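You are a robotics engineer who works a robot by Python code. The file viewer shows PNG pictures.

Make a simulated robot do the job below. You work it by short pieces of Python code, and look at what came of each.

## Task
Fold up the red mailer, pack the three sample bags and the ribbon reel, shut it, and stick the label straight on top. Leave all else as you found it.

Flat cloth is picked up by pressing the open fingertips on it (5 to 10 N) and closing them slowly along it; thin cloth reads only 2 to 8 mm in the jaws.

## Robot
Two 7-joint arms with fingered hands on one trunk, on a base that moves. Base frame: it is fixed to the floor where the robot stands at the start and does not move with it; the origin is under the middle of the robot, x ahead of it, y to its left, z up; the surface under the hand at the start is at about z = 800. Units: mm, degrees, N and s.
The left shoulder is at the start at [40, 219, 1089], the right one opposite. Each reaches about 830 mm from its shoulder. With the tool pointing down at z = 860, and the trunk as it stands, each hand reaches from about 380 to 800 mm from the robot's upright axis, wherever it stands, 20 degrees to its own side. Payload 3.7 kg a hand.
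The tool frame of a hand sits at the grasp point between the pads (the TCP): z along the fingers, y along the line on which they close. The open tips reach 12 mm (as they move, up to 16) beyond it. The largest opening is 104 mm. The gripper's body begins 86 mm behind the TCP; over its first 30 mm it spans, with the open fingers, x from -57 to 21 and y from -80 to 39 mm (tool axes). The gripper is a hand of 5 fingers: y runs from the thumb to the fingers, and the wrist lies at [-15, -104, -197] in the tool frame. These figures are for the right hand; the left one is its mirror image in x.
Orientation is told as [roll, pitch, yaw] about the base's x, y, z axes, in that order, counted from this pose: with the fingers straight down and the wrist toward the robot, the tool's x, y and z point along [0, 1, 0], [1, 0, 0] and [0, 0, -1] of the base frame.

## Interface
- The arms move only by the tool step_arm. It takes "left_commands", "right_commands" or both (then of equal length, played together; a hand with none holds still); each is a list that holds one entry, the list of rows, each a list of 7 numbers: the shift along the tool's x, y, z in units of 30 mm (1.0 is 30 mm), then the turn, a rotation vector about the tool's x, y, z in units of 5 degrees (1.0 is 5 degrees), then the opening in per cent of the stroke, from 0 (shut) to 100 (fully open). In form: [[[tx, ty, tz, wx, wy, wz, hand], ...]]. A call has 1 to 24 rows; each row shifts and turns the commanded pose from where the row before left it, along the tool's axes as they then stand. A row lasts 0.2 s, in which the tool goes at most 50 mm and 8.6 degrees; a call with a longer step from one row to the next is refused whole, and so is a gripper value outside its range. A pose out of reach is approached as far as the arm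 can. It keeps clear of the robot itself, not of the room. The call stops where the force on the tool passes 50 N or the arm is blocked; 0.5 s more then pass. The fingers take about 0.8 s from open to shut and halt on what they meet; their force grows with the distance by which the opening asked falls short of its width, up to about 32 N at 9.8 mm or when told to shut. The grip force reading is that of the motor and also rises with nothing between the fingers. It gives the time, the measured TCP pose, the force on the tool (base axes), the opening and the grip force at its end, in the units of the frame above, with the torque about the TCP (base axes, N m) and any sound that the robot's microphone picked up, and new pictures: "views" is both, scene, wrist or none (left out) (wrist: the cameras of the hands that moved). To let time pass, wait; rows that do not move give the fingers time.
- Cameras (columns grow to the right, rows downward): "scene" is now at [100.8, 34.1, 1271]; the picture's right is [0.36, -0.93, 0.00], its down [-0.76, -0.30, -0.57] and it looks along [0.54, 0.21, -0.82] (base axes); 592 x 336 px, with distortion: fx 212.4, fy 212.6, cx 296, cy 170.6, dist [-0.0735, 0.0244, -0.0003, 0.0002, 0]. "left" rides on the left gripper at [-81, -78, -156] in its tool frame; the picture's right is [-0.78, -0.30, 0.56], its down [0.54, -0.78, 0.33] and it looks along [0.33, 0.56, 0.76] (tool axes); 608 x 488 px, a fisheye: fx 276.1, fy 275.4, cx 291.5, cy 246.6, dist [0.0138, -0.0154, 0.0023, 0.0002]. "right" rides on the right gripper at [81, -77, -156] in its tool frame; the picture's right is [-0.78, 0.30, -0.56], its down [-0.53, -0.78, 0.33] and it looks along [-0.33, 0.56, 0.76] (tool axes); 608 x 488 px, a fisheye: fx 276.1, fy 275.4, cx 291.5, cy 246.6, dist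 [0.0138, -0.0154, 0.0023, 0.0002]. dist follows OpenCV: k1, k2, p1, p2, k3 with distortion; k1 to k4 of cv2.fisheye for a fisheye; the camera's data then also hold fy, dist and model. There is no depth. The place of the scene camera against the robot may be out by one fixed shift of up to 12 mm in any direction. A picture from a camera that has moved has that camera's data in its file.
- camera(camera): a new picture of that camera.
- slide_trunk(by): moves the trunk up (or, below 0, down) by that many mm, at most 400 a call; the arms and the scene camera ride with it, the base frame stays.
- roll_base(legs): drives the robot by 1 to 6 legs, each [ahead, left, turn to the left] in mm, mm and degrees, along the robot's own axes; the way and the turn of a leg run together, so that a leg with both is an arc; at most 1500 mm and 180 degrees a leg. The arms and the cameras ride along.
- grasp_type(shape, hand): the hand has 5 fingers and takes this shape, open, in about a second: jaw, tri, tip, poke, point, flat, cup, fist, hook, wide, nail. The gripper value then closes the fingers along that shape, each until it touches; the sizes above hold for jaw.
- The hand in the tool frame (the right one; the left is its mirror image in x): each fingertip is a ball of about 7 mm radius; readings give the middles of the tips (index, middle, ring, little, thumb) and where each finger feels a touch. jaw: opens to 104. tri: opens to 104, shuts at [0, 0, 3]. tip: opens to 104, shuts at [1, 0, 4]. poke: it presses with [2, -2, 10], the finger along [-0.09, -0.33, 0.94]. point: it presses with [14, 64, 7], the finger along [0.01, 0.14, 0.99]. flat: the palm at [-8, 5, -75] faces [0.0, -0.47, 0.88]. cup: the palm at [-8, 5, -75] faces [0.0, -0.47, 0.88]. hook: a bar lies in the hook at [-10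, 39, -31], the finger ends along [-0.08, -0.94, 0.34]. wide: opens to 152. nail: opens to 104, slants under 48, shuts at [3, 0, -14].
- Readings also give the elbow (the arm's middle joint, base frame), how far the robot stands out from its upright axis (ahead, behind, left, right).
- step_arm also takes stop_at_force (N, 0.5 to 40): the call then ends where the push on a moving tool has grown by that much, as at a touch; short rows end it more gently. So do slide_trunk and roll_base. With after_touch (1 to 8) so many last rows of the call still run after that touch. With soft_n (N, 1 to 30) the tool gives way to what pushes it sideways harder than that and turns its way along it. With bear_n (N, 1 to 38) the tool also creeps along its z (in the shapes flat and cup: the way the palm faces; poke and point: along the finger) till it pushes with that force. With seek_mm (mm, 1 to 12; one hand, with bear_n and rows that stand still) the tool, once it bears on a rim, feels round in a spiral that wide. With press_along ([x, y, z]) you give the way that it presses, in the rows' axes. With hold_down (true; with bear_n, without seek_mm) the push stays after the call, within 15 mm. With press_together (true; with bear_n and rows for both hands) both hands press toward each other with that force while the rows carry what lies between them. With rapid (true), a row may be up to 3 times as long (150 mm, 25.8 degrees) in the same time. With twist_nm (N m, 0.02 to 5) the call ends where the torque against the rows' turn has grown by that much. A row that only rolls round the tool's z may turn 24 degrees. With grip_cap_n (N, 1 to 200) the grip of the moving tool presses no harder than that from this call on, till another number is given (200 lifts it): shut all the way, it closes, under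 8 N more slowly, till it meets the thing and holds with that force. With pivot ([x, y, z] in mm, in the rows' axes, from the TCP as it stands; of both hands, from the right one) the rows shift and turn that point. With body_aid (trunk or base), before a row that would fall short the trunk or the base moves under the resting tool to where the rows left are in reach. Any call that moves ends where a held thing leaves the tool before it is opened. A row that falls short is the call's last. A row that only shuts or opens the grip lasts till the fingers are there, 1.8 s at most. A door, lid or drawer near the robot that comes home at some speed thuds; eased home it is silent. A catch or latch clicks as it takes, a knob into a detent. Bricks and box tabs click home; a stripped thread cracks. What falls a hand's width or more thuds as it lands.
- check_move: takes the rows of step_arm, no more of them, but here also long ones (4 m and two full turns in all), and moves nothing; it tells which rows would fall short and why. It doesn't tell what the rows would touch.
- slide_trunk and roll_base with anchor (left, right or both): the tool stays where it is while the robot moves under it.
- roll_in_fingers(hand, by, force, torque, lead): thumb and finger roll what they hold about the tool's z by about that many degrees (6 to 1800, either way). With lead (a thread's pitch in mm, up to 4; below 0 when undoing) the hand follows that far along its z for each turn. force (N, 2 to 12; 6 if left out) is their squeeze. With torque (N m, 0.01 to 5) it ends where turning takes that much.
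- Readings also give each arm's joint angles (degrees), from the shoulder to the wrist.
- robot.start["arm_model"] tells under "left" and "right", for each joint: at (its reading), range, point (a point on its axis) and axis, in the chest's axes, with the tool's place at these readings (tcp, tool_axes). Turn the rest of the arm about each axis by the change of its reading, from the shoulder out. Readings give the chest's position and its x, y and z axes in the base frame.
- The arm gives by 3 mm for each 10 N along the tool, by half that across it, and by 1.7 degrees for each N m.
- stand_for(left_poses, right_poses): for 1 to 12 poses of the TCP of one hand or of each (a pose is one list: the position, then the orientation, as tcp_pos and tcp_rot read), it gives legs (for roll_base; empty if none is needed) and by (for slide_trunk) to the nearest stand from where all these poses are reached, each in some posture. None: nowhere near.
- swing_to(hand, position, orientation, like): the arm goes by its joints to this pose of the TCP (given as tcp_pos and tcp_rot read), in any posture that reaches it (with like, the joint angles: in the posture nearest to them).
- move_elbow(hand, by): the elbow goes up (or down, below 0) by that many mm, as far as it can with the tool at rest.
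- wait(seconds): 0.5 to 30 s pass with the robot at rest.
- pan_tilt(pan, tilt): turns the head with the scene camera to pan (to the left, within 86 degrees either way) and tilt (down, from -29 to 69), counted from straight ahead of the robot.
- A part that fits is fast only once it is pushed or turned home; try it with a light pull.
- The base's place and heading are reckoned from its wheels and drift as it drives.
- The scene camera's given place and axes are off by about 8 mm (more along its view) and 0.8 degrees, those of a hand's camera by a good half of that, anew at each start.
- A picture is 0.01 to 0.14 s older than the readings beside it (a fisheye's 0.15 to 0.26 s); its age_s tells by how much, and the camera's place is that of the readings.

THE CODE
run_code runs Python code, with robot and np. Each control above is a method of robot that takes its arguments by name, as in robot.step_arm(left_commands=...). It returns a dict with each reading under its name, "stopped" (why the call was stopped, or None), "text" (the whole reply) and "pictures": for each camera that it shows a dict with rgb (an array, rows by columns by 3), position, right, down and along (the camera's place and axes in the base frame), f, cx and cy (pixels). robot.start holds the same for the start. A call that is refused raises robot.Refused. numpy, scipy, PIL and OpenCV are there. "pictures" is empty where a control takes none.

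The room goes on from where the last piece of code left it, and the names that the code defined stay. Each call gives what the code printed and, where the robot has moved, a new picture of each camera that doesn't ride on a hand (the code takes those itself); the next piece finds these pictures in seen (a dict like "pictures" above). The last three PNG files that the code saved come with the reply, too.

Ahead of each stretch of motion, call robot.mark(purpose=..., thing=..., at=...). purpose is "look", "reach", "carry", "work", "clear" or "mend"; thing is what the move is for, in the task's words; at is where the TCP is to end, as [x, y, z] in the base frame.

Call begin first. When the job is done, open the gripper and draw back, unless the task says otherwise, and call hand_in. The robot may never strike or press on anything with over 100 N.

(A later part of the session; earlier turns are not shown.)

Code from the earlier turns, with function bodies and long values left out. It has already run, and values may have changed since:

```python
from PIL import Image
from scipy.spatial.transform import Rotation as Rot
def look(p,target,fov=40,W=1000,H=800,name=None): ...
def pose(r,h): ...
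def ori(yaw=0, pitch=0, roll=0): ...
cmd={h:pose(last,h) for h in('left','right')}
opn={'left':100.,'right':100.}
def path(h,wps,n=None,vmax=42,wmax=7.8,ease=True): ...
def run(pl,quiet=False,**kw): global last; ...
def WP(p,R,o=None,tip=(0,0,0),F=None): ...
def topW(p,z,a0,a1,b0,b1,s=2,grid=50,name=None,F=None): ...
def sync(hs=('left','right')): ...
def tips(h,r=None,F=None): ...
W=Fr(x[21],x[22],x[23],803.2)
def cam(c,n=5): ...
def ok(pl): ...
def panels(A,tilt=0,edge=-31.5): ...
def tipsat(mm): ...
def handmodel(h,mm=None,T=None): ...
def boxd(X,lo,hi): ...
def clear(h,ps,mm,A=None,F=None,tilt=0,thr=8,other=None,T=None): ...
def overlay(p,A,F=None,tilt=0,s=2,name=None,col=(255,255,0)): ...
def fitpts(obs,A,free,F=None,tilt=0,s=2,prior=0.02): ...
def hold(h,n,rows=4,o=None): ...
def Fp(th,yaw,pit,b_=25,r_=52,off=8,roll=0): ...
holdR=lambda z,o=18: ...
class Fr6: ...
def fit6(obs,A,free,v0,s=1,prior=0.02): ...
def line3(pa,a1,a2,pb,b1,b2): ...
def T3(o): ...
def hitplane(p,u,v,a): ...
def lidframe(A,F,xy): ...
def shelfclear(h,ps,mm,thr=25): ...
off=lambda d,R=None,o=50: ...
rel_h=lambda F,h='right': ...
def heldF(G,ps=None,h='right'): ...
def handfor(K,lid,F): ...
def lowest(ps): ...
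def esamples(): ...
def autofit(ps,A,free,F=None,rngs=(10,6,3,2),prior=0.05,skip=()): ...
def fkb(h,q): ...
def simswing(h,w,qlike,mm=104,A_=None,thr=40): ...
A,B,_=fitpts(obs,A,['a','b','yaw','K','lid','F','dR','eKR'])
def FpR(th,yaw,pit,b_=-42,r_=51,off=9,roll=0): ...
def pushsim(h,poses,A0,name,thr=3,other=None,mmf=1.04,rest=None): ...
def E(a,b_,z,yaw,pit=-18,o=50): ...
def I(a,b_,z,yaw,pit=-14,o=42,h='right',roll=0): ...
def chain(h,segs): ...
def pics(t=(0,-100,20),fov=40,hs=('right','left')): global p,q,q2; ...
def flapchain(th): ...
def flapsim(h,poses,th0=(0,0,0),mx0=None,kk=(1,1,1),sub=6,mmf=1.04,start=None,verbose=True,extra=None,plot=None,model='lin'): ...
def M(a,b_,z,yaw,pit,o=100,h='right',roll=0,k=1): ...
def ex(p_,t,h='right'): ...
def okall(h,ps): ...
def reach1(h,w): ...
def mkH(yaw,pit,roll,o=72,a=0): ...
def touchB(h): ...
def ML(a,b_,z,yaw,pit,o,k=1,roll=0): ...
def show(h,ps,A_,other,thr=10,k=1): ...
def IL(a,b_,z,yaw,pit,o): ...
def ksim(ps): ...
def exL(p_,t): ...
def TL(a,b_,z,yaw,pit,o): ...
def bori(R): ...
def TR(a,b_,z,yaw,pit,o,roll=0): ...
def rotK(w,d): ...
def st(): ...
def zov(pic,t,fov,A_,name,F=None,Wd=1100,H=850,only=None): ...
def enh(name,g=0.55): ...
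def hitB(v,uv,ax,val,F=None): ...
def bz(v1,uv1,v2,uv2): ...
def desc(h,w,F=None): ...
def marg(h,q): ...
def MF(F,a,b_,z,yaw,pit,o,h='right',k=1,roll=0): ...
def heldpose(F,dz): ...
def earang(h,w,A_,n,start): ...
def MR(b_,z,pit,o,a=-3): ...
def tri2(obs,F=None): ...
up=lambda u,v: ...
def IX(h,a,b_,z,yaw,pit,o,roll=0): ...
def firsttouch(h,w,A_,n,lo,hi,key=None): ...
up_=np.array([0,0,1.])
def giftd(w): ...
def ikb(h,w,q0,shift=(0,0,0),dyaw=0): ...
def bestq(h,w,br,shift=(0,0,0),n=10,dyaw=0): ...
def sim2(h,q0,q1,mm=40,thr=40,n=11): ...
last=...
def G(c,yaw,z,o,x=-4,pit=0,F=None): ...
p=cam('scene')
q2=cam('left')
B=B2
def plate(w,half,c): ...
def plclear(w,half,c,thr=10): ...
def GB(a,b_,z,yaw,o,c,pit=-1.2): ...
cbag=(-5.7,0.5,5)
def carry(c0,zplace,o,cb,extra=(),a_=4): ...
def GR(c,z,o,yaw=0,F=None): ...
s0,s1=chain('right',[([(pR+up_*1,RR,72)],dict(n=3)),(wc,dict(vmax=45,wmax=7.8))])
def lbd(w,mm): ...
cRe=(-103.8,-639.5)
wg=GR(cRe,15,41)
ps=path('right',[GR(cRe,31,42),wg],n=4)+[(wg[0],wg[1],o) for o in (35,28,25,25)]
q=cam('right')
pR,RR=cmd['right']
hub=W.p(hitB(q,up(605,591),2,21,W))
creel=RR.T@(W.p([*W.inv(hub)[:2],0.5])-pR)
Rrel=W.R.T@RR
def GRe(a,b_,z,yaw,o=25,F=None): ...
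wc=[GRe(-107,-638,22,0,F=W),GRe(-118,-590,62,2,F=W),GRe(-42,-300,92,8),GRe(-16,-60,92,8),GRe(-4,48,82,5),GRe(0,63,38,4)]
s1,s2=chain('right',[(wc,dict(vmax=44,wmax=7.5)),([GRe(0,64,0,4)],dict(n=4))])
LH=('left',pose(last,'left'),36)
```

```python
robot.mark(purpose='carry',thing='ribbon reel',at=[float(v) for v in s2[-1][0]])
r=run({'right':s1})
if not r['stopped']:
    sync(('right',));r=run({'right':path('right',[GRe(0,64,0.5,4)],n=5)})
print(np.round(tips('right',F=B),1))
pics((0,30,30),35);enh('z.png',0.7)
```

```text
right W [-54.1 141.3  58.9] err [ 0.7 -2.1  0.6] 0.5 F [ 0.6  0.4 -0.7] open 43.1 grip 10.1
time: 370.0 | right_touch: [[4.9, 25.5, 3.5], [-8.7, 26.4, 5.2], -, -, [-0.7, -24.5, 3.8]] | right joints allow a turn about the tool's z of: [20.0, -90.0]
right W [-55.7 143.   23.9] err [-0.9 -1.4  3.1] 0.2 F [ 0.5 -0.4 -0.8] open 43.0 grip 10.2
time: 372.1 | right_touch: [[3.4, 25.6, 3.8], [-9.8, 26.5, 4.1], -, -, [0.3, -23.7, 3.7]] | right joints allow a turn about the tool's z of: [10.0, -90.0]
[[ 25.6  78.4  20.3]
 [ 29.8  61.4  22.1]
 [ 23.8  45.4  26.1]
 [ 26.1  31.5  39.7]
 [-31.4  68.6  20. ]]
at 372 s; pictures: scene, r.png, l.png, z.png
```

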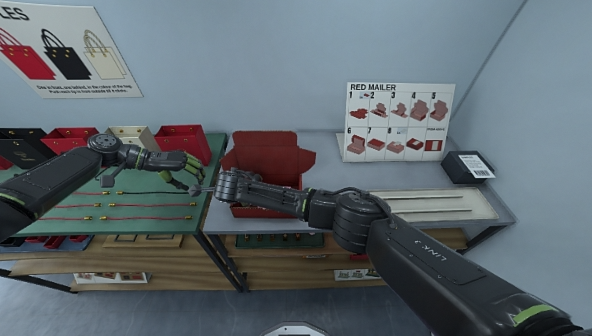

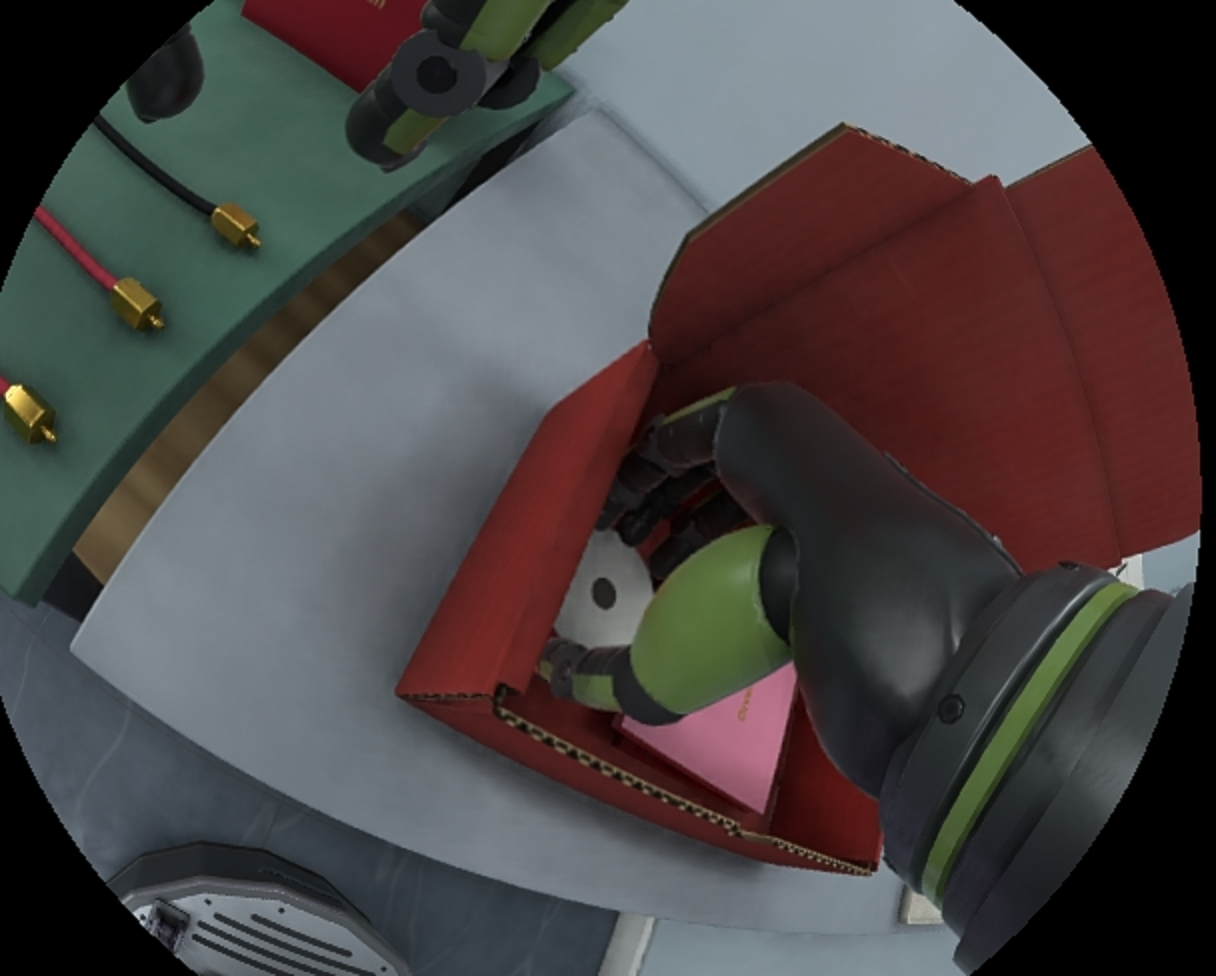

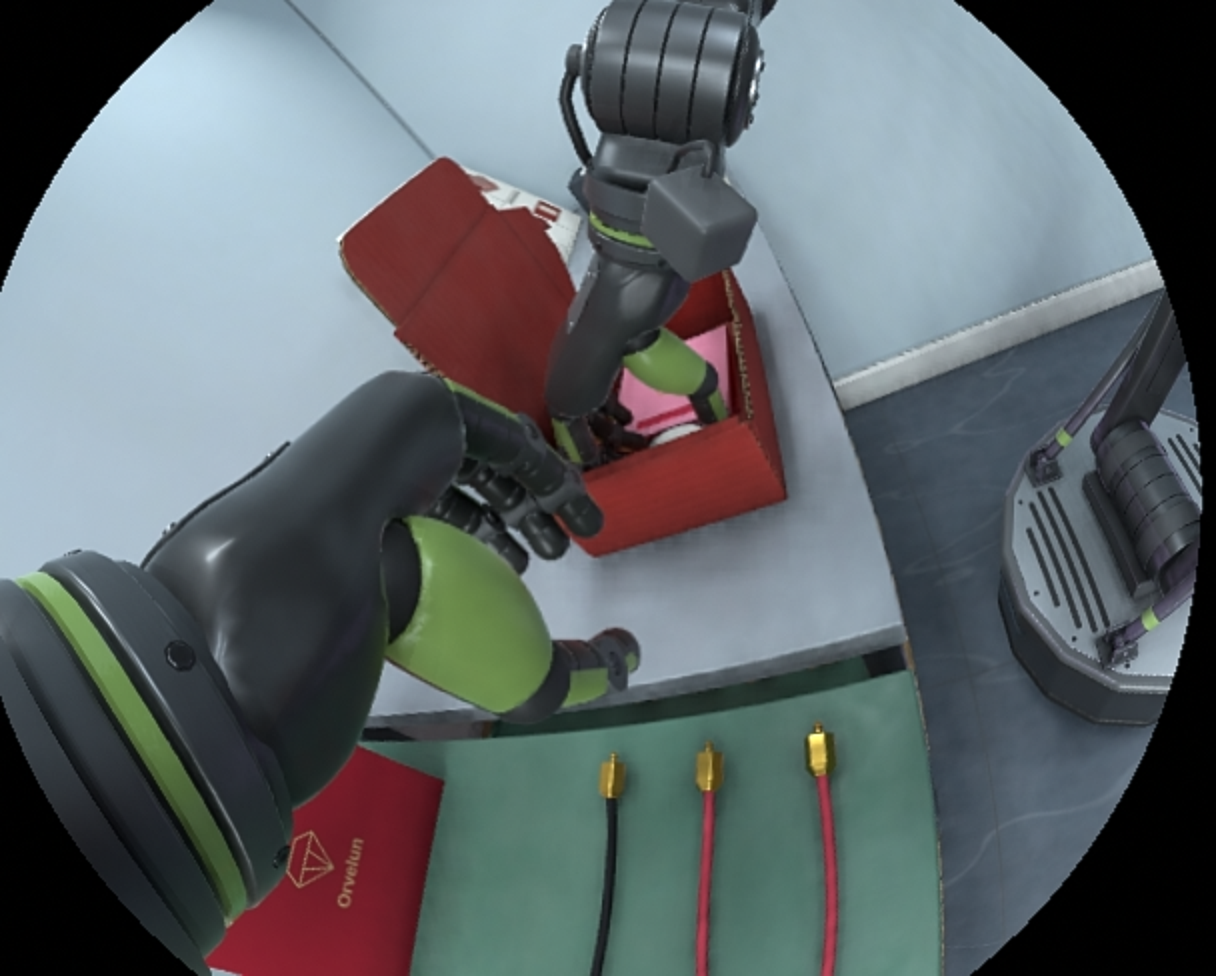

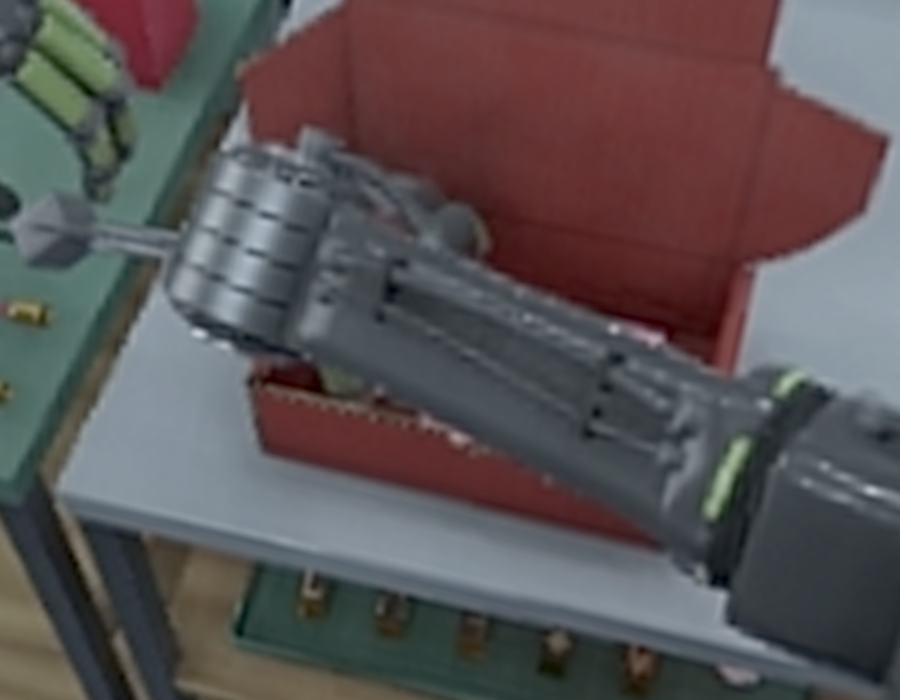

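```python
SC={'right':1.04/1.52,'left':1.0}
def torows(h,poses):
    p,R=cmd[h];rows=[]
    for q,Q,o in poses:
        rows.append([float(x) for x in np.r_[R.T@(q-p)/30,np.degrees(Rot.from_matrix(R.T@Q).as_rotvec())/5,np.clip(o*SC[h],0,100)]]);p,R=q,Q
    return rows
opn['right']=25/SC['right']
sync(('right','left'));pR,RR=cmd['right']
s0=[(pR-up_*2,RR,opn['right']),(pR-up_*3.5,RR,opn['right']),(pR-up_*3.5,RR,50),(pR-up_*3.5,RR,59),(pR-up_*3.5,RR,59)]
sv=cmd['right'],opn['right'];cmd['right']=s0[-1][:2];opn['right']=59
wr=[(pR+up_*30+B.R@[0,-2,0],RR,59),(pR+up_*72+B.R@[-6,-14,0],RR,56),IX('right',12,60,122,24,-10,50,-4),IX('right',26,150,132,42,-20,45,-10),IX('right',56,172,138,48,-24,45,-13),IX('right',82,166,139,50,-26,45,-14),IX('right',84,143,135,50,-27,45,-14)]
s1=path('right',wr,vmax=32,wmax=7);cmd['right'],opn['right']=sv;print(len(s1))
def PL(a,b_,z,o,pit=-5,roll=25): return WP([a,b_,z],ori(-90,pit,roll),o,F=B)
for rl in (25,-25): w=PL(-34,105,36,0,roll=rl);print(rl,np.round(B.inv(w[0]+w[1]@np.array([15,-104,-197]))),desc('left',w))
wl=[PL(-32,140,104,36,-12,14),PL(-33,108,84,34,-7,23),PL(-33,105,36,30)]
sl=path('left',wl,vmax=22,wmax=6);print(len(sl))
k0=7;sLp=[(cmd['left'][0],cmd['left'][1],opn['left'])]*k0+sl
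sLp+=[(sl[-1][0],sl[-1][1],o) for o in (15,0,0)]
n=max(len(sLp),len(s1));sLp+=[sLp[-1]]*(n-len(sLp));s1+=[s1[-1]]*(n-len(s1));print(n)
for wr_,wl_ in zip(s1,sLp): print(np.round(B.inv(wr_[0])),clear('right',wr_,wr_[2]*1.04,A,thr=9,other=('left',wl_,wl_[2]*1.04)),'|L',np.round(B.inv(wl_[0])),clear('left',wl_,max(wl_[2]*1.04,9),A,thr=9))
print(ok({'right':s0+s1[:19]}),ok({'left':sLp}),reach1('right',s1[-1]))
for w in (sl[-1],): print('with lid forward:',clear('left',w,9,dict(A,lid=22),thr=25))
```

```text
17
25 [-104.  225.  211.] idx [-38.  97.  30.] mid [-22.  98.  38.] thb [-33. 113.  33.] ori [ 25.  -5. -90.] o 0
-25 [ 63. 224. 198.] idx [-41.  98.  36.] mid [-26.  97.  28.] thb [-35. 113.  33.] ori [-25.  -5. -90.] o 0
11
21
[-3. 70. 32.]  |L [-21. 221. 114.] 
[-3. 68. 58.]  |L [-21. 221. 114.] 
[-7. 62. 86.]  |L [-21. 221. 114.] 
[-9. 51. 99.]  |L [-21. 221. 114.] 
[-10.  31. 106.]  |L [-21. 221. 114.] 
[-12.   4. 111.]  |L [-21. 221. 114.] 
[-13. -26. 115.]  |L [-21. 221. 114.] 
[-15. -56. 118.]  |L [-22. 213. 114.] 
[-16. -82. 120.]  |L [-25. 195. 113.] 
[ -14. -107.  121.]  |L [-28. 178. 112.] 
[  -9. -133.  122.] dR:lit 8 |L [-30. 162. 109.] 
[  -1. -157.  123.] dR:ringP 7 |L [-32. 146. 106.] 
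[  10. -176.  124.]  |L [-33. 130. 101.] 
[  31. -194.  127.]  |L [-33. 113.  91.] 
[  58. -196.  128.]  |L [-33. 107.  79.] 
[  70. -182.  126.]  |L [-33. 106.  64.] 
[  71. -168.  123.]  |L [-33. 105.  45.] 
[  71. -168.  123.]  |L [-33. 105.  36.] F:idxP 5
[  71. -168.  123.]  |L [-33. 105.  36.] F:idxP 4, eFL:ring 6, oL:thb 4, sL:lit 5, iL:ring 4
[  71. -168.  123.]  |L [-33. 105.  36.] F:idxP 4, eFL:ring 3, oL:thb 1, sL:lit 2, iL:ring 1
[  71. -168.  123.]  |L [-33. 105.  36.] F:idxP 4, eFL:ring 3, oL:thb 1, sL:lit 2, iL:ring 1
True True True
with lid forward: base:idx 24, F:idxP 4, eFL:ring 3, eKL:ring 12, oL:thb 1, sL:lit 2, iL:ring 1
at 372 s; pictures: scene
```

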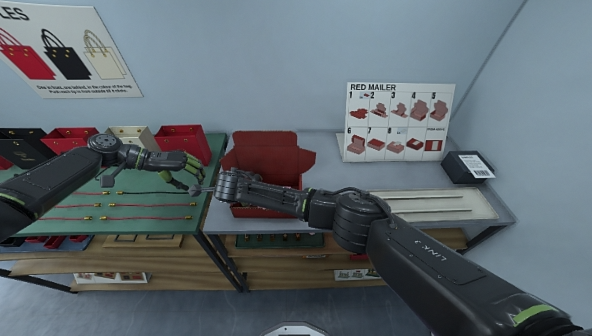

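```python
robot.mark(purpose='carry',thing='ribbon reel',at=[float(v) for v in s0[-1][0]])
run({'right':s0})
wr=[(pR+up_*30+B.R@[0,-2,0],RR,59),(pR+up_*72+B.R@[-8,-14,0],RR,56),IX('right',4,60,122,24,-10,50,-4),IX('right',14,148,132,42,-20,45,-10),IX('right',50,173,138,48,-24,45,-13),IX('right',82,168,139,50,-26,45,-14),IX('right',85,143,135,50,-27,45,-14)]
s1=path('right',wr,vmax=30,wmax=7)
wl=[PL(-25,140,106,36,-12,14),PL(-24,107,84,34,-7,23),PL(-24,105,35,30)]
sl=path('left',wl,vmax=22,wmax=6)
k0=7;sLp=[(cmd['left'][0],cmd['left'][1],opn['left'])]*k0+sl
sLp+=[(sl[-1][0],sl[-1][1],o) for o in (15,0,0)]+[(sl[-1][0]-up_*d,sl[-1][1],0) for d in (3,6)]
n=max(len(sLp),len(s1));sLp+=[sLp[-1]]*(n-len(sLp));s1+=[s1[-1]]*(n-len(s1));print(n)
print([s for s in (clear('right',wr_,wr_[2]*1.04,A,thr=9,other=('left',wl_,wl_[2]*1.04)) for wr_,wl_ in zip(s1,sLp)) if s])
if ok({'right':s1,'left':sLp}):
    robot.mark(purpose='reach',thing='red mailer (right dust flap from behind; left hand holds the left wall)',at=[float(v) for v in s1[-1][0]])
    run({'right':s1,'left':sLp});cmd['left']=sLp[-1][:2];st()
    pics((20,0,80),40)
    vs=zov(p,(20,0,80),42,A,'z.png');enh('z.png',0.65);overlay(q,A,name='r.png');overlay(q2,A,name='l.png')
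```

```text
right W [-55.4 143.5  20.5] err [0.3 0.5 0.1] 0.0 F [ 0.1 -0.1 -1. ] open 61.4 grip 0.0
time: 374.0 | left_mean force: [-0.17, -0.35, 0.02] | right_mean force: [0.21, -0.16, 0.12] | right joints allow a turn about the tool's z of: [10.0, -80.0]
23
[]
right W [  8.4 -99.2 123.1] err [-2.7 -1.1 -0. ] 0.4 F [ 0.6 -0.7 -0.8] open 46.8 grip 0.0
left W [-75.9 177.2  31.9] err [ 0.  -1.1  2.9] 0.4 F [-3.   1.1  9.4] open 11.7 grip 32.0
time: 381.3 | left_touch: [[-5.0, 7.1, 1.7], [11.6, 6.5, 2.1], [27.9, 7.1, 0.0], [42.8, 8.4, -10.8], [-0.5, -1.5, 0.5]] | right_touch: [[11.2, 27.2, 3.8], -, -, -, -] | left joints allow a turn about the tool's z of: [200.0, -20.0] | right joints allow a turn about the tool's z of: [20.0, -50.0]
left [[-27.4, 92.3, 28.1], [-12.7, 91.9, 35.1], [0.8, 93.5, 44.2], [9.4, 94.1, 61.8], [-24.2, 109.7, 31.2]] [[-27.8, 96.6, 28.9], [-12.6, 97.7, 35.5], [1.3, 97.8, 44.4], [10.2, 98.0, 60.5], [-24.2, 105.4, 31.1]] F [-3.   1.   9.4] T [ 0.12 -0.01 -0.2 ]
right [[82.6, -143.6, 135.1], [96.4, -152.3, 131.2], [109.0, -163.1, 131.2], [121.2, -175.6, 139.4], [51.6, -189.3, 106.9]] [[76.3, -143.0, 134.4], None, None, None, None] F [ 0.7 -0.6 -0.8] T [-0.02  0.01  0.  ]
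at 381 s; pictures: scene, z.png, r.png, l.png
```

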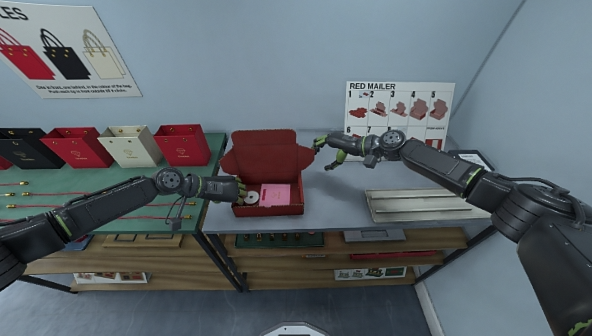

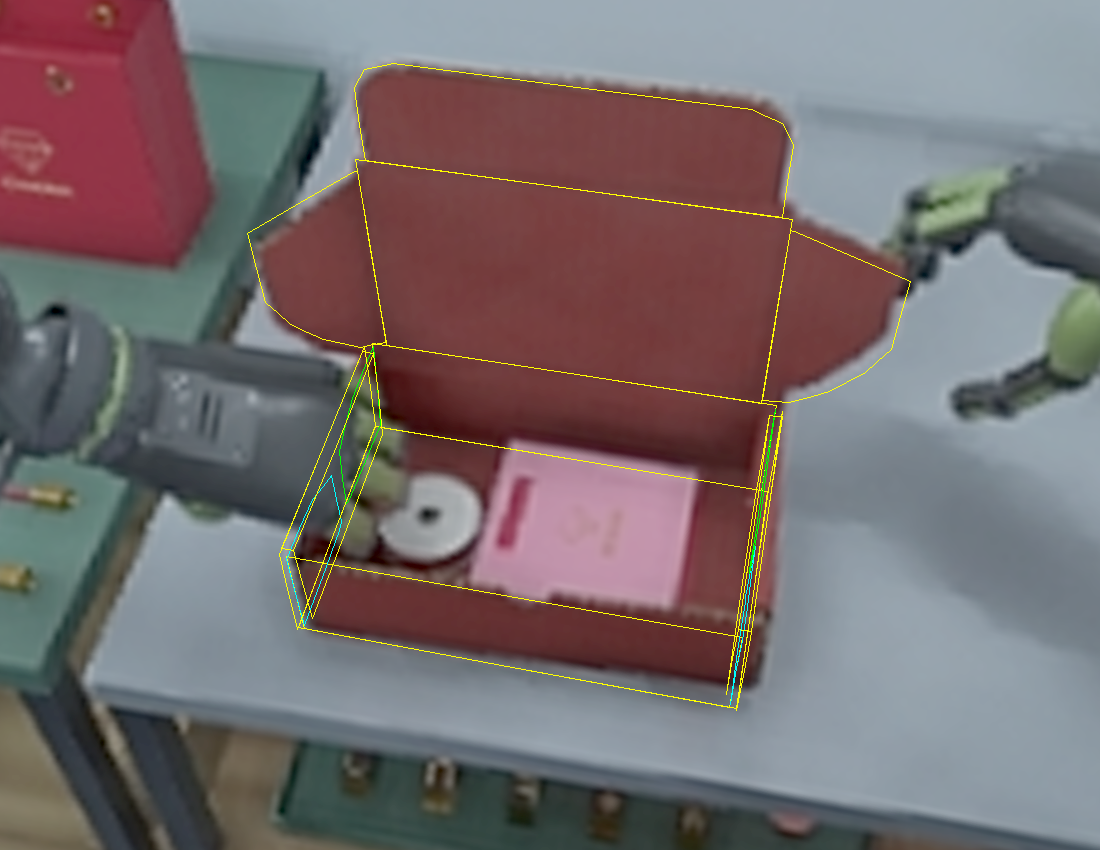

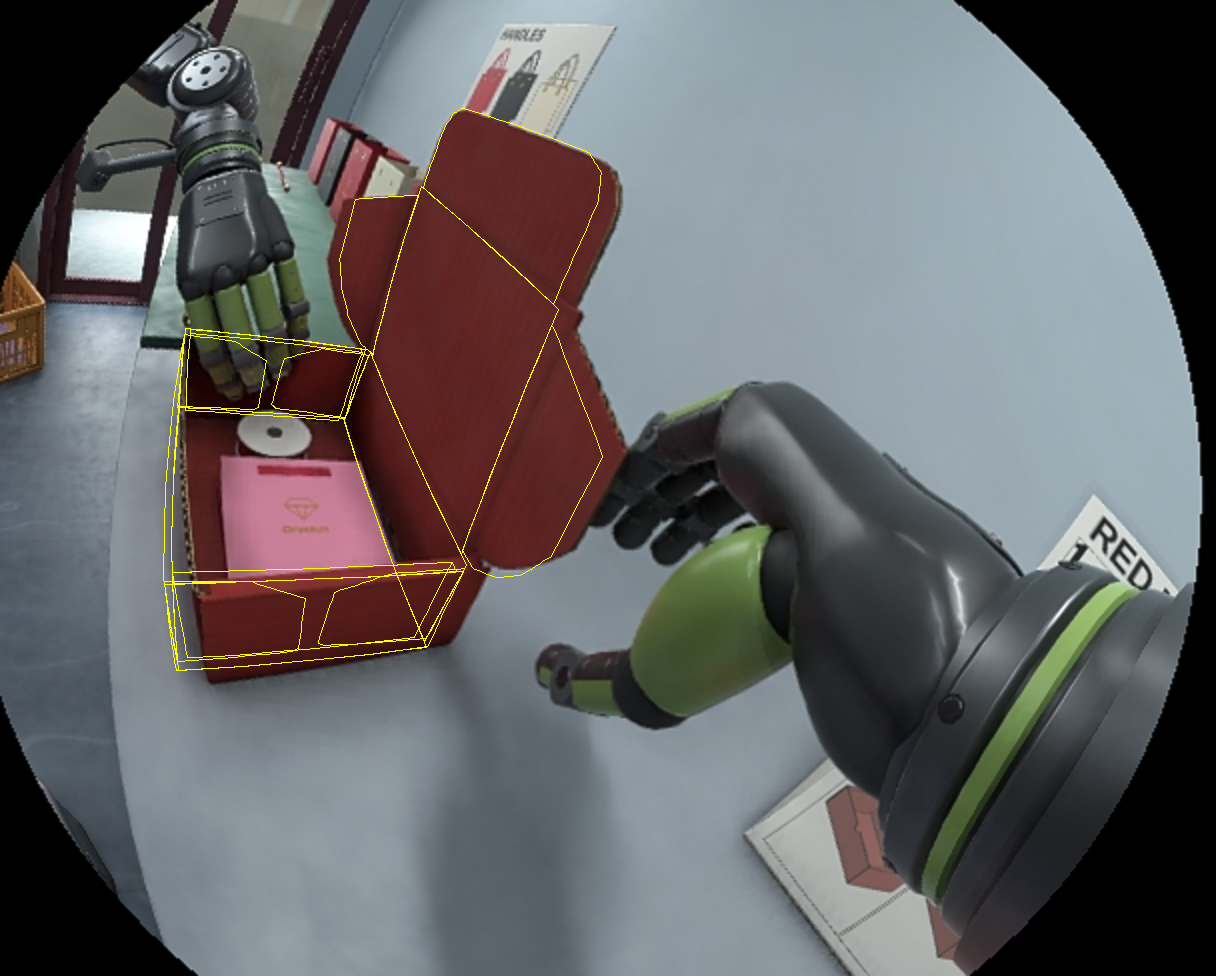

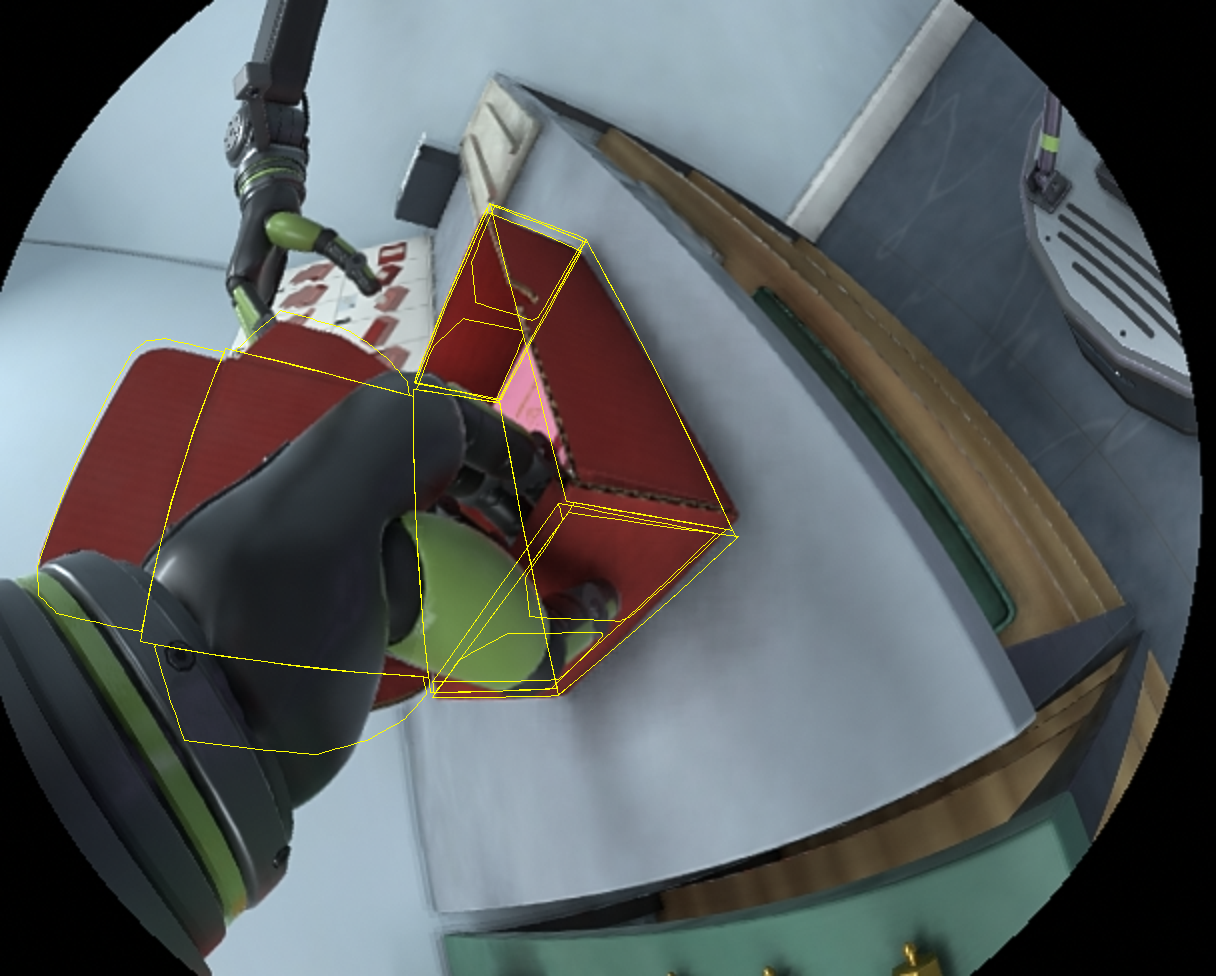

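```python
obs=[(vs,'base',(-66.5,-108.5),757,688),(vs,'base',(-66.5,108.5),312,628),(vs,'F',(-129.5,-105),763,618),(vs,'dL',(233,152),252,240),(vs,'lid',(259,97.5),358,162),(vs,'lid',(259,-97.5),793,204),
(q,'base',(-66.5,-108.5),*up(208,681)),(q,'base',(66.5,-108.5),*up(452,642)),(q,'F',(-129.5,-105),*up(197,592)),(q,'F',(-129.5,105),*up(187,332)),(q,'lid',(259,-97.5),*up(582,317)),(q,'lid',(259,97.5),*up(420,186)),(q,'dR',(233,-152),*up(627,452)),(q,'dL',(233,152),*up(355,198)),(q,'K',(129.5,-105),*up(486,568)),
(q2,'base',(-66.5,108.5),*up(738,518)),(q2,'F',(-129.5,105),*up(573,478)),(q2,'base',(-66.5,-108.5),*up(583,250)),(q2,'F',(-129.5,-105),*up(488,215)),(q2,'base',(66.5,108.5),*up(555,697)),(q2,'dR',(233,-152),*up(275,320))]
A2,B2,_=fitpts(obs,A,['a','b','yaw','F','lid','dL','dR'],s=1)
B=B2;A.update(A2);st();print(np.round(panels(A)[0]['dR'],1))
```

```text
{'a': -49.0, 'b': 68.4, 'yaw': 1.4, 'F': 87.9, 'lid': 8.6, 'dL': 34.0, 'dR': 4.6} res [1.  2.1 0.4 0.9 2.  2.8 1.4 2.8 2.  2.7 0.7 0.4 3.9 1.8 2.4 5.8 6.  5.1
 3.9 1.8 2.4]
left [[-28.3, 97.9, 28.1], [-13.7, 96.7, 35.1], [-0.1, 97.5, 44.2], [8.5, 97.6, 61.8], [-24.1, 115.1, 31.2]] [[-28.5, 102.2, 28.9], [-13.2, 102.5, 35.5], [0.6, 101.8, 44.4], [9.5, 101.4, 60.5], [-24.4, 110.8, 31.1]] F [-3.   1.2  9.4] T [ 0.12 -0.02 -0.2 ]
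right [[68.0, -143.8, 135.1], [81.2, -153.3, 131.2], [93.1, -164.8, 131.2], [104.7, -178.0, 139.4], [34.4, -187.8, 106.9]] [[61.7, -142.9, 134.4], None, None, None, None] F [ 0.6 -0.7 -0.8] T [-0.02  0.01  0.  ]
[[  70.7  -97.5   64.5]
 [  69.4 -111.    66.4]
 [  66.9 -128.9   80.3]
 [  64.3 -142.9   98.1]
 [  62.  -151.8  118. ]
 [  58.2 -151.8  164.9]
 [  61.   -99.   184.1]
 [  61.1  -97.5  184.2]]
at 381 s; pictures: none, as the robot has not moved
```

```python
sync(('right',))
w_cr=[IX('right',a_,b_,134,50,-29,45,-14) for a_,b_ in ((53,142),(38,138.5),(27,130),(27,118),(31,106.5))]
ps=path('right',w_cr,vmax=10)
if ok({'right':ps}):
    robot.mark(purpose='work',thing='red mailer (crease the right dust flap)',at=[float(v) for v in ps[-1][0]])
    run({'right':ps});st()
    pics((20,-40,90),40)
    Ax=dict(A,dR=90,lid=10)
    vs=zov(p,(20,0,80),42,Ax,'z.png');enh('z.png',0.65);overlay(q,Ax,name='r.png');overlay(q2,Ax,name='l.png')
```

```text
right W [-25.7 -64.  120.1] err [ 1.8 -1.4 -1. ] 0.4 F [ 0.7 -3.3  1.2] open 46.5 grip 0.1
time: 383.7 | left_touch: [[-3.7, 7.1, 3.0], [10.9, 6.9, 2.5], [27.1, 6.8, 0.1], [41.8, 7.8, -11.4], [-0.6, -1.9, 1.7]] | right_touch: [[9.7, 31.1, 11.7], -, -, -, -] | right joints allow a turn about the tool's z of: [50.0, -70.0]
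left [[-27.1, 99.4, 29.1], [-13.9, 97.9, 35.8], [-0.3, 98.7, 45.0], [8.7, 99.9, 63.4], [-24.1, 116.9, 32.2]] [[-26.9, 103.2, 29.0], [-13.9, 103.2, 35.6], [-0.3, 103.3, 44.7], [8.1, 103.3, 61.4], [-24.1, 112.2, 30.6]] F [-2.3  2.7  9.5] T [ 0.   -0.07 -0.12]
right [[31.5, -107.7, 132.6], [46.8, -115.9, 129.6], [59.4, -126.7, 129.6], [71.4, -139.5, 137.7], [2.9, -152.2, 102.6]] [[31.0, -101.0, 127.5], None, None, None, None] F [ 0.6 -3.3  1.2] T [ 0.03 -0.03 -0.07]
at 384 s; pictures: scene, z.png, r.png, l.png
```

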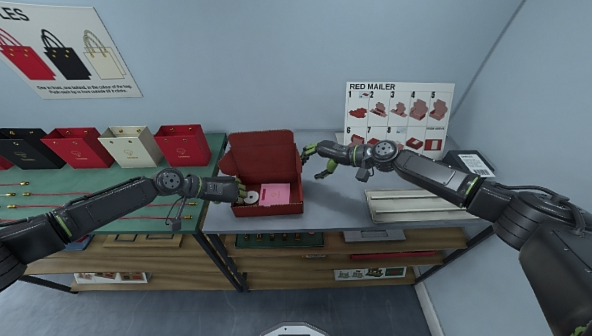

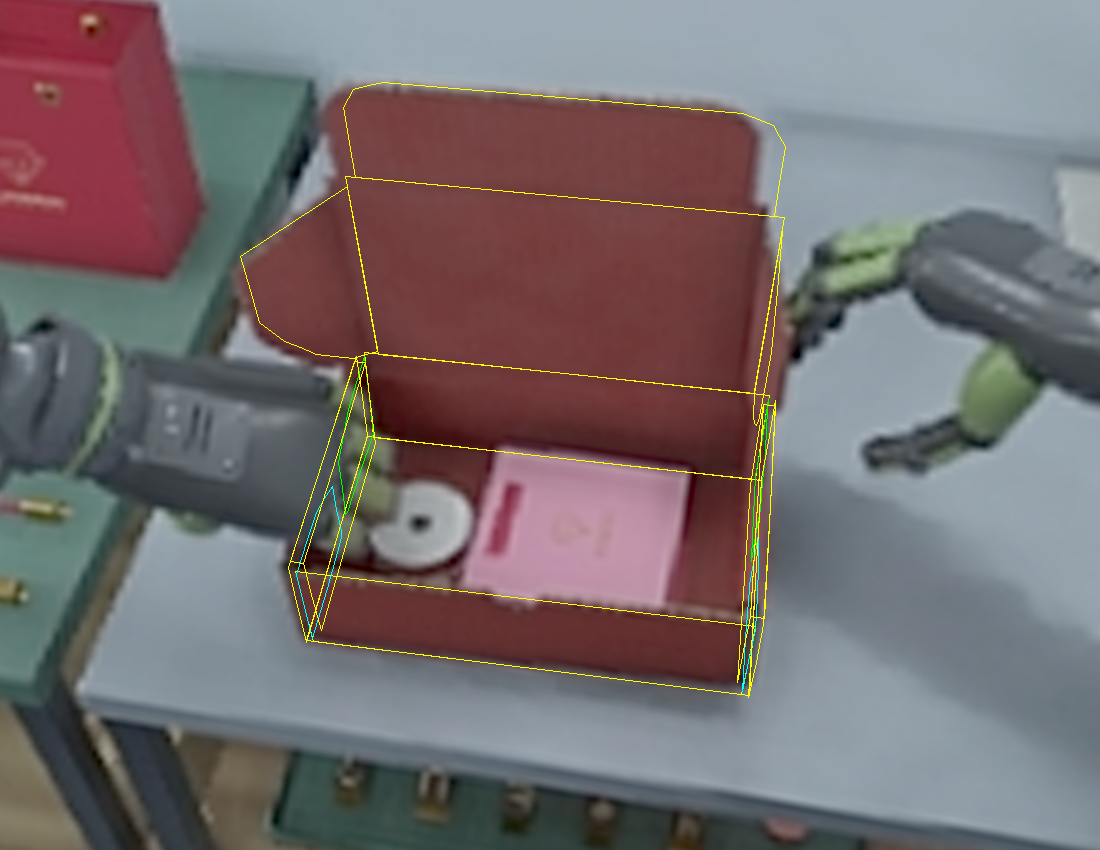

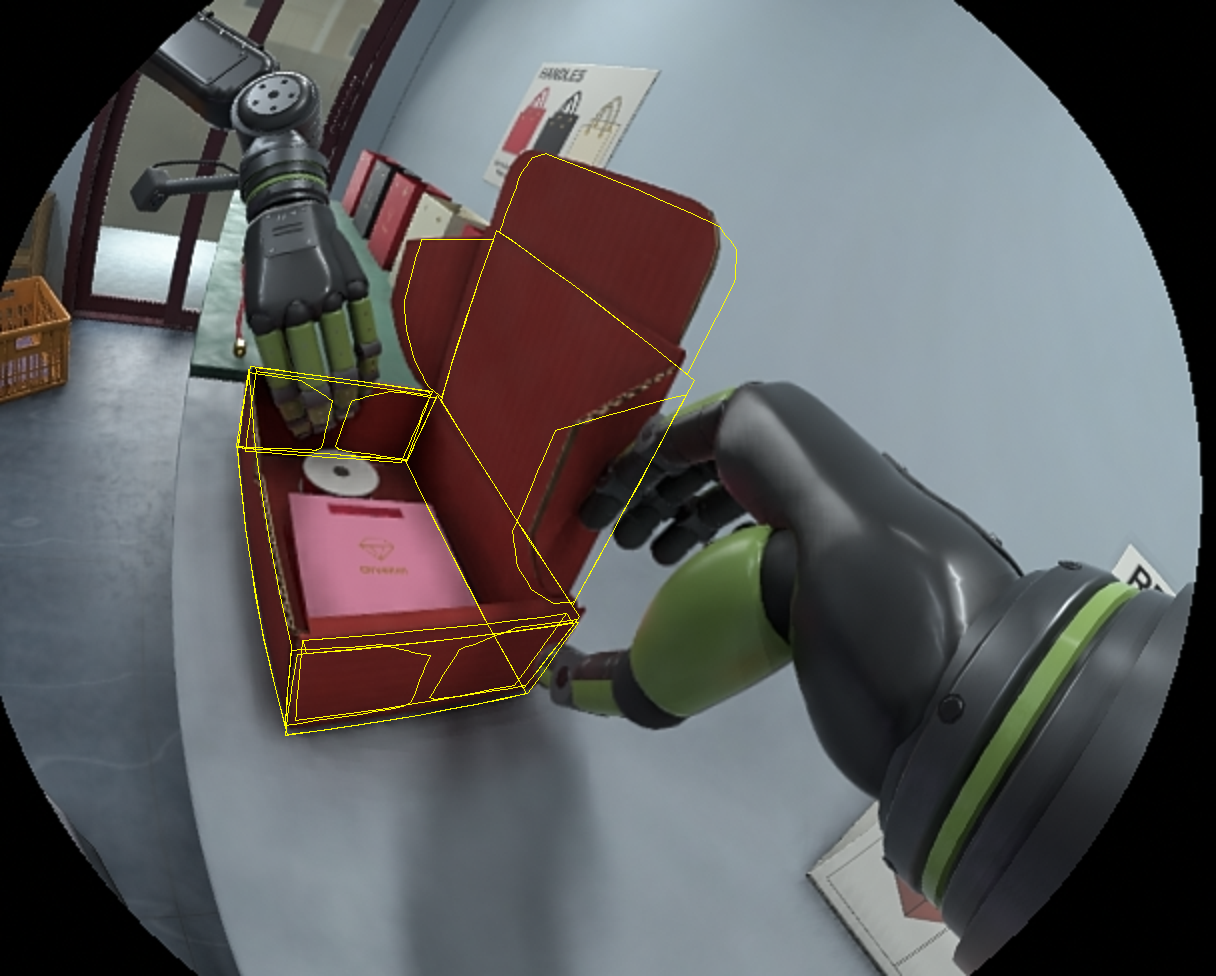

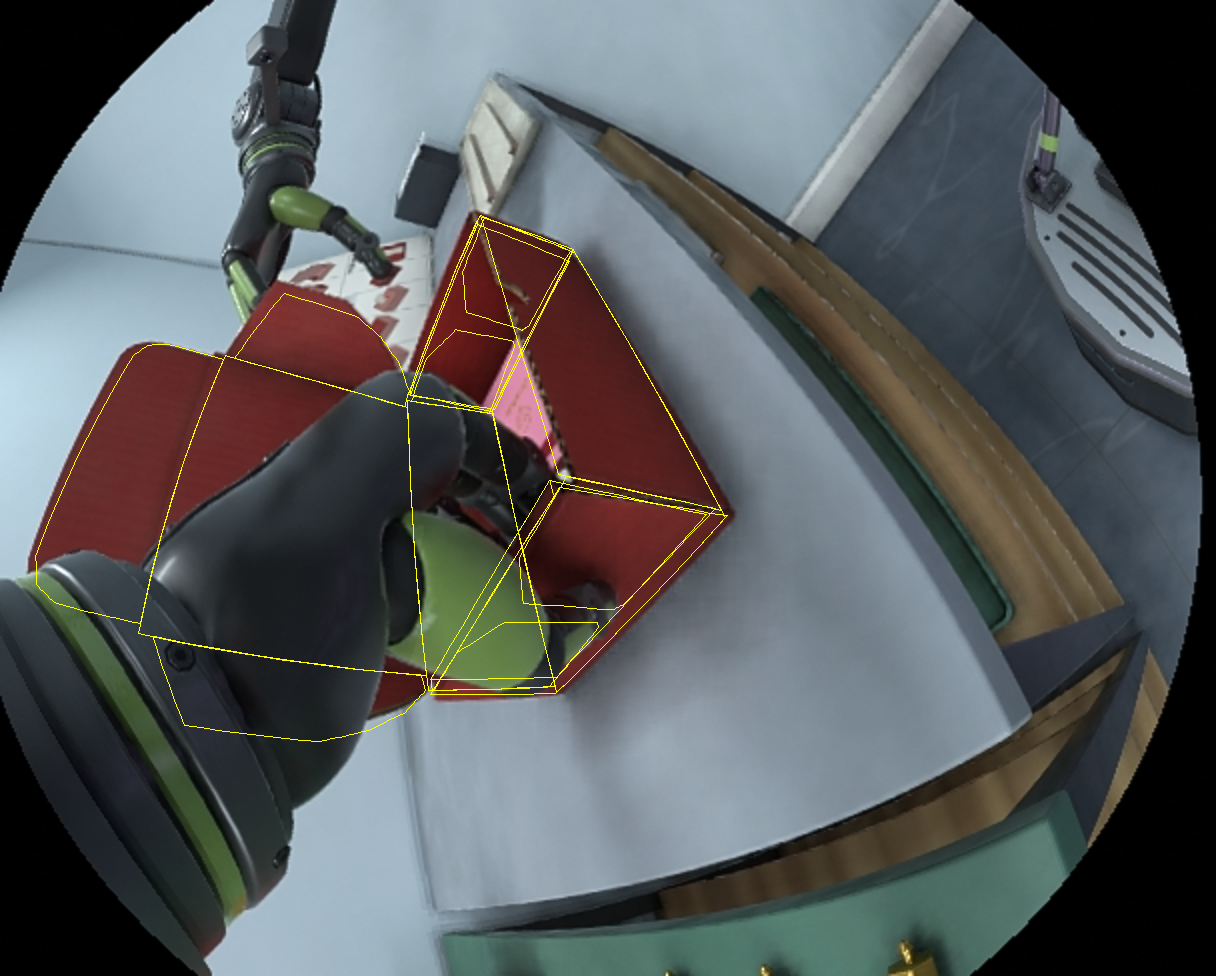

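```python
import inspect
st()
print(A)
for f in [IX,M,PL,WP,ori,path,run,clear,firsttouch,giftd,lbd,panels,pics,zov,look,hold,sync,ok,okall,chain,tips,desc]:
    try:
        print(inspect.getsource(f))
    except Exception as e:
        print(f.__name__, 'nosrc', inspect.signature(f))
```

```text
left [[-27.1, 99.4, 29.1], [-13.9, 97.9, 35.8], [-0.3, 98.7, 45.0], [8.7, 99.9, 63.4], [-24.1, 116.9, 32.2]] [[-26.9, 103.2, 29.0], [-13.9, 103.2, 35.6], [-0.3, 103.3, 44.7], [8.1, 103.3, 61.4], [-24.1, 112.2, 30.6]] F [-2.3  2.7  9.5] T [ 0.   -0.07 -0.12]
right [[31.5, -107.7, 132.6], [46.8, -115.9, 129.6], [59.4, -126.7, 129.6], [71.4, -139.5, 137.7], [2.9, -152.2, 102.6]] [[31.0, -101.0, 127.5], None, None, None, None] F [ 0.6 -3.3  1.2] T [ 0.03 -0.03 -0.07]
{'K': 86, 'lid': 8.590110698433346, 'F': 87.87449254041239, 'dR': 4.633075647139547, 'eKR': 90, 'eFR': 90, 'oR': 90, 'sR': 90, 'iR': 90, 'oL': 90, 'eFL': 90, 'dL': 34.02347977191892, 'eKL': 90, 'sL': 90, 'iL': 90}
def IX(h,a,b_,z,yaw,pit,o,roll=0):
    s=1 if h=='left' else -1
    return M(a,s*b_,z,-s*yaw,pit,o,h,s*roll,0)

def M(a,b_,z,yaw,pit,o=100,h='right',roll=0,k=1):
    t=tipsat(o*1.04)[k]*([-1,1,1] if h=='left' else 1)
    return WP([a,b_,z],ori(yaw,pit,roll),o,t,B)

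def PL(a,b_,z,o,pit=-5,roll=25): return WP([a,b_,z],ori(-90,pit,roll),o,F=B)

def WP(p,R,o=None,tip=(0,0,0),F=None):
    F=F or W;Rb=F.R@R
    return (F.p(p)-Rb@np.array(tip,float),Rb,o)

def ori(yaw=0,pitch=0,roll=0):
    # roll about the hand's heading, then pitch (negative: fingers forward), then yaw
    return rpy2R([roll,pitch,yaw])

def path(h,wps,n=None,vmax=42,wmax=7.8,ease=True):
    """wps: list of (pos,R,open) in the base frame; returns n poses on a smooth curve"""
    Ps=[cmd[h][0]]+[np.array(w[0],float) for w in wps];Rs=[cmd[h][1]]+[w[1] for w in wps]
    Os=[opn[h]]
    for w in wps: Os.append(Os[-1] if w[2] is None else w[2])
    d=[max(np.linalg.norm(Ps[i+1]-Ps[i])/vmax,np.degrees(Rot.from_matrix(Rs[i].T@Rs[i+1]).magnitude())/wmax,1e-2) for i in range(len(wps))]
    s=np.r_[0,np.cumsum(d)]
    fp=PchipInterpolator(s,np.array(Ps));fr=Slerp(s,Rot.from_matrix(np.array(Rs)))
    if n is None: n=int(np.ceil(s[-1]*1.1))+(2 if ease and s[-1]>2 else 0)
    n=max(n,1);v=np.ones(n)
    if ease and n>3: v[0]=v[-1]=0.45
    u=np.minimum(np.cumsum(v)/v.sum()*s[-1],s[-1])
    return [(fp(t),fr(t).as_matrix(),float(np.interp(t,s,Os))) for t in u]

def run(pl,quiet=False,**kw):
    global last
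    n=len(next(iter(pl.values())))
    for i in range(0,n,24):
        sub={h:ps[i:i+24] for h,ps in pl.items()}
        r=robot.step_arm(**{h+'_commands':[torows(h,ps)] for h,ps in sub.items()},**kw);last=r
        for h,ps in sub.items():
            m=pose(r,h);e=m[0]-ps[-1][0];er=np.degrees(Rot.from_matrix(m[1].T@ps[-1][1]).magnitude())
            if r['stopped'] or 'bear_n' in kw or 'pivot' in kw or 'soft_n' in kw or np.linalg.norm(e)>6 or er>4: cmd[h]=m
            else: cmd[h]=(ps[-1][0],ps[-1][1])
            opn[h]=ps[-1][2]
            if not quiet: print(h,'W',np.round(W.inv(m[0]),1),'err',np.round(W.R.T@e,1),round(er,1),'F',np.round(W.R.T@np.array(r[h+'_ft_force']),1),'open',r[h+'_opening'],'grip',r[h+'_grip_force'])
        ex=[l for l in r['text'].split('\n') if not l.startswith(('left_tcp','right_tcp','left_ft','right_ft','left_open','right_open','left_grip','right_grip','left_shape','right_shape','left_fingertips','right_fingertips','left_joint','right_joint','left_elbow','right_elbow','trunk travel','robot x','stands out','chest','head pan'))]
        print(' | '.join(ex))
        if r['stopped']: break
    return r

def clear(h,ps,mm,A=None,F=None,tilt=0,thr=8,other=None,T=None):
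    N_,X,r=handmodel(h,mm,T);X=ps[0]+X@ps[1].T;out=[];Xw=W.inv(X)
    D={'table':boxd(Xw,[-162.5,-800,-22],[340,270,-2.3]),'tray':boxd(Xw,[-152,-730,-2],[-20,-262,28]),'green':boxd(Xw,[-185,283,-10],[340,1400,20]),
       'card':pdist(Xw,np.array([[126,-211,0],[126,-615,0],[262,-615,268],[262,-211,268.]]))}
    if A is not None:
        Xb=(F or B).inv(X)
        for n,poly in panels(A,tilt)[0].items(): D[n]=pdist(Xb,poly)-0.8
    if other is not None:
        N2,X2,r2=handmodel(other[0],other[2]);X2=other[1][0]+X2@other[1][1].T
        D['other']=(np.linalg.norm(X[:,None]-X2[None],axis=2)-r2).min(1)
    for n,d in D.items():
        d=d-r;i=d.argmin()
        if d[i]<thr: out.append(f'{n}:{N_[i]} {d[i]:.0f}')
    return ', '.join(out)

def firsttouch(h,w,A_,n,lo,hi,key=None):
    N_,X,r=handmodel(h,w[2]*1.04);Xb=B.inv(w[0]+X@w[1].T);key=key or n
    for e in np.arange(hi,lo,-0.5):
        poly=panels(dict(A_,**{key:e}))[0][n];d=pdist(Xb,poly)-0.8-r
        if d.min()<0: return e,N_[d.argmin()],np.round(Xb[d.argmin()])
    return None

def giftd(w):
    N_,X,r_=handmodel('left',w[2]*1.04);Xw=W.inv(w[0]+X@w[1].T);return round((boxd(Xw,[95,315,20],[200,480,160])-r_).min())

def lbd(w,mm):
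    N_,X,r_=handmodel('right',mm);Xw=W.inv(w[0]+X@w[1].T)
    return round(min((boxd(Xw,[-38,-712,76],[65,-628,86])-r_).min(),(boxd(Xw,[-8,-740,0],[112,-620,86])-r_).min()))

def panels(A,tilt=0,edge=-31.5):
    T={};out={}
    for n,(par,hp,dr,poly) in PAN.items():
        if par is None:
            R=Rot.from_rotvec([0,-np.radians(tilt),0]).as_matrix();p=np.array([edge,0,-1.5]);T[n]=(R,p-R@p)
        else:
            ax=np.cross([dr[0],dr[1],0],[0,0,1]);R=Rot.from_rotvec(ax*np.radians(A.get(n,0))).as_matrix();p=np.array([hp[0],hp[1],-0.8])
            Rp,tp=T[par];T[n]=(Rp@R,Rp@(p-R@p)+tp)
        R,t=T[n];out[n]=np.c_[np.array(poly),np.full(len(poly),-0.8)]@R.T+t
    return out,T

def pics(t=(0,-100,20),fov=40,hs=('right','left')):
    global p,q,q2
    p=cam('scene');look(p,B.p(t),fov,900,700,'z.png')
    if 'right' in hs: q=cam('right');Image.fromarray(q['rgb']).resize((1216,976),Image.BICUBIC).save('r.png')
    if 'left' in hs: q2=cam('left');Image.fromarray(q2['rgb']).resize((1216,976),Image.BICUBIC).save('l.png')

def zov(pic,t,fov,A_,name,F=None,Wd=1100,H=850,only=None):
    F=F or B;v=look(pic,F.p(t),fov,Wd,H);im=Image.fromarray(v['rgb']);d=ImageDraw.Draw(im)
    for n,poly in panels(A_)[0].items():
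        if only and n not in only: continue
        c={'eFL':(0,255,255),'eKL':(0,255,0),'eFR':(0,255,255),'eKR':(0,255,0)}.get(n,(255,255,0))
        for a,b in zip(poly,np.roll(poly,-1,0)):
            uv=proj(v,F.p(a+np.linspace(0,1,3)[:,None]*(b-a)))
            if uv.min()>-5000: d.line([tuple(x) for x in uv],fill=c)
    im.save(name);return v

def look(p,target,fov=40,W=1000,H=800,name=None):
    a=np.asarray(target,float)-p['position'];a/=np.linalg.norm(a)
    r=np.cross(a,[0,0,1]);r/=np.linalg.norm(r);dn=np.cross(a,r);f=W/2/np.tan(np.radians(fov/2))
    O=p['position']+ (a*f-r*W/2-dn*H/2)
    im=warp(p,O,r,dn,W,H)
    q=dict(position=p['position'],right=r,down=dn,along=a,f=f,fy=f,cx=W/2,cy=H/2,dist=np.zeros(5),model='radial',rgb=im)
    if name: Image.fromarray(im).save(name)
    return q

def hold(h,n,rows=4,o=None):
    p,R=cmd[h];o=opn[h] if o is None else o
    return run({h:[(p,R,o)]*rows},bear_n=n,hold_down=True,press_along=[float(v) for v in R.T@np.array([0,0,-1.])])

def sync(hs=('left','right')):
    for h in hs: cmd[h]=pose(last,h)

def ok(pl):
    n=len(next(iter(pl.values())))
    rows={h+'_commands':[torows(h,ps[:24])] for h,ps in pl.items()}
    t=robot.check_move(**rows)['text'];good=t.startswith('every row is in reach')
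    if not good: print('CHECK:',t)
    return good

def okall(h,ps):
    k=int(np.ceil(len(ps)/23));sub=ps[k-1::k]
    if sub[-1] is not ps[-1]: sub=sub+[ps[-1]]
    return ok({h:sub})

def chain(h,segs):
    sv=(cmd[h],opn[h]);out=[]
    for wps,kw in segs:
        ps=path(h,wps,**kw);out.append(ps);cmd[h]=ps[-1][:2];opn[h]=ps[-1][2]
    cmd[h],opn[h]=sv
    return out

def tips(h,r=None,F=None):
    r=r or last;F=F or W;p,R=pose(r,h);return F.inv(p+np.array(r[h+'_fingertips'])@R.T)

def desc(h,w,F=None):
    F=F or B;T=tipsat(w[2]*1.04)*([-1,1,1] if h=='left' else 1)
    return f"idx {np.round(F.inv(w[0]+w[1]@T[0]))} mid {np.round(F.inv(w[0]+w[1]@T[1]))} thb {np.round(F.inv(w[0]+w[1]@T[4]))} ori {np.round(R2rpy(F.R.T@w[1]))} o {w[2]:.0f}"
at 384 s; pictures: none, as the robot has not moved
```

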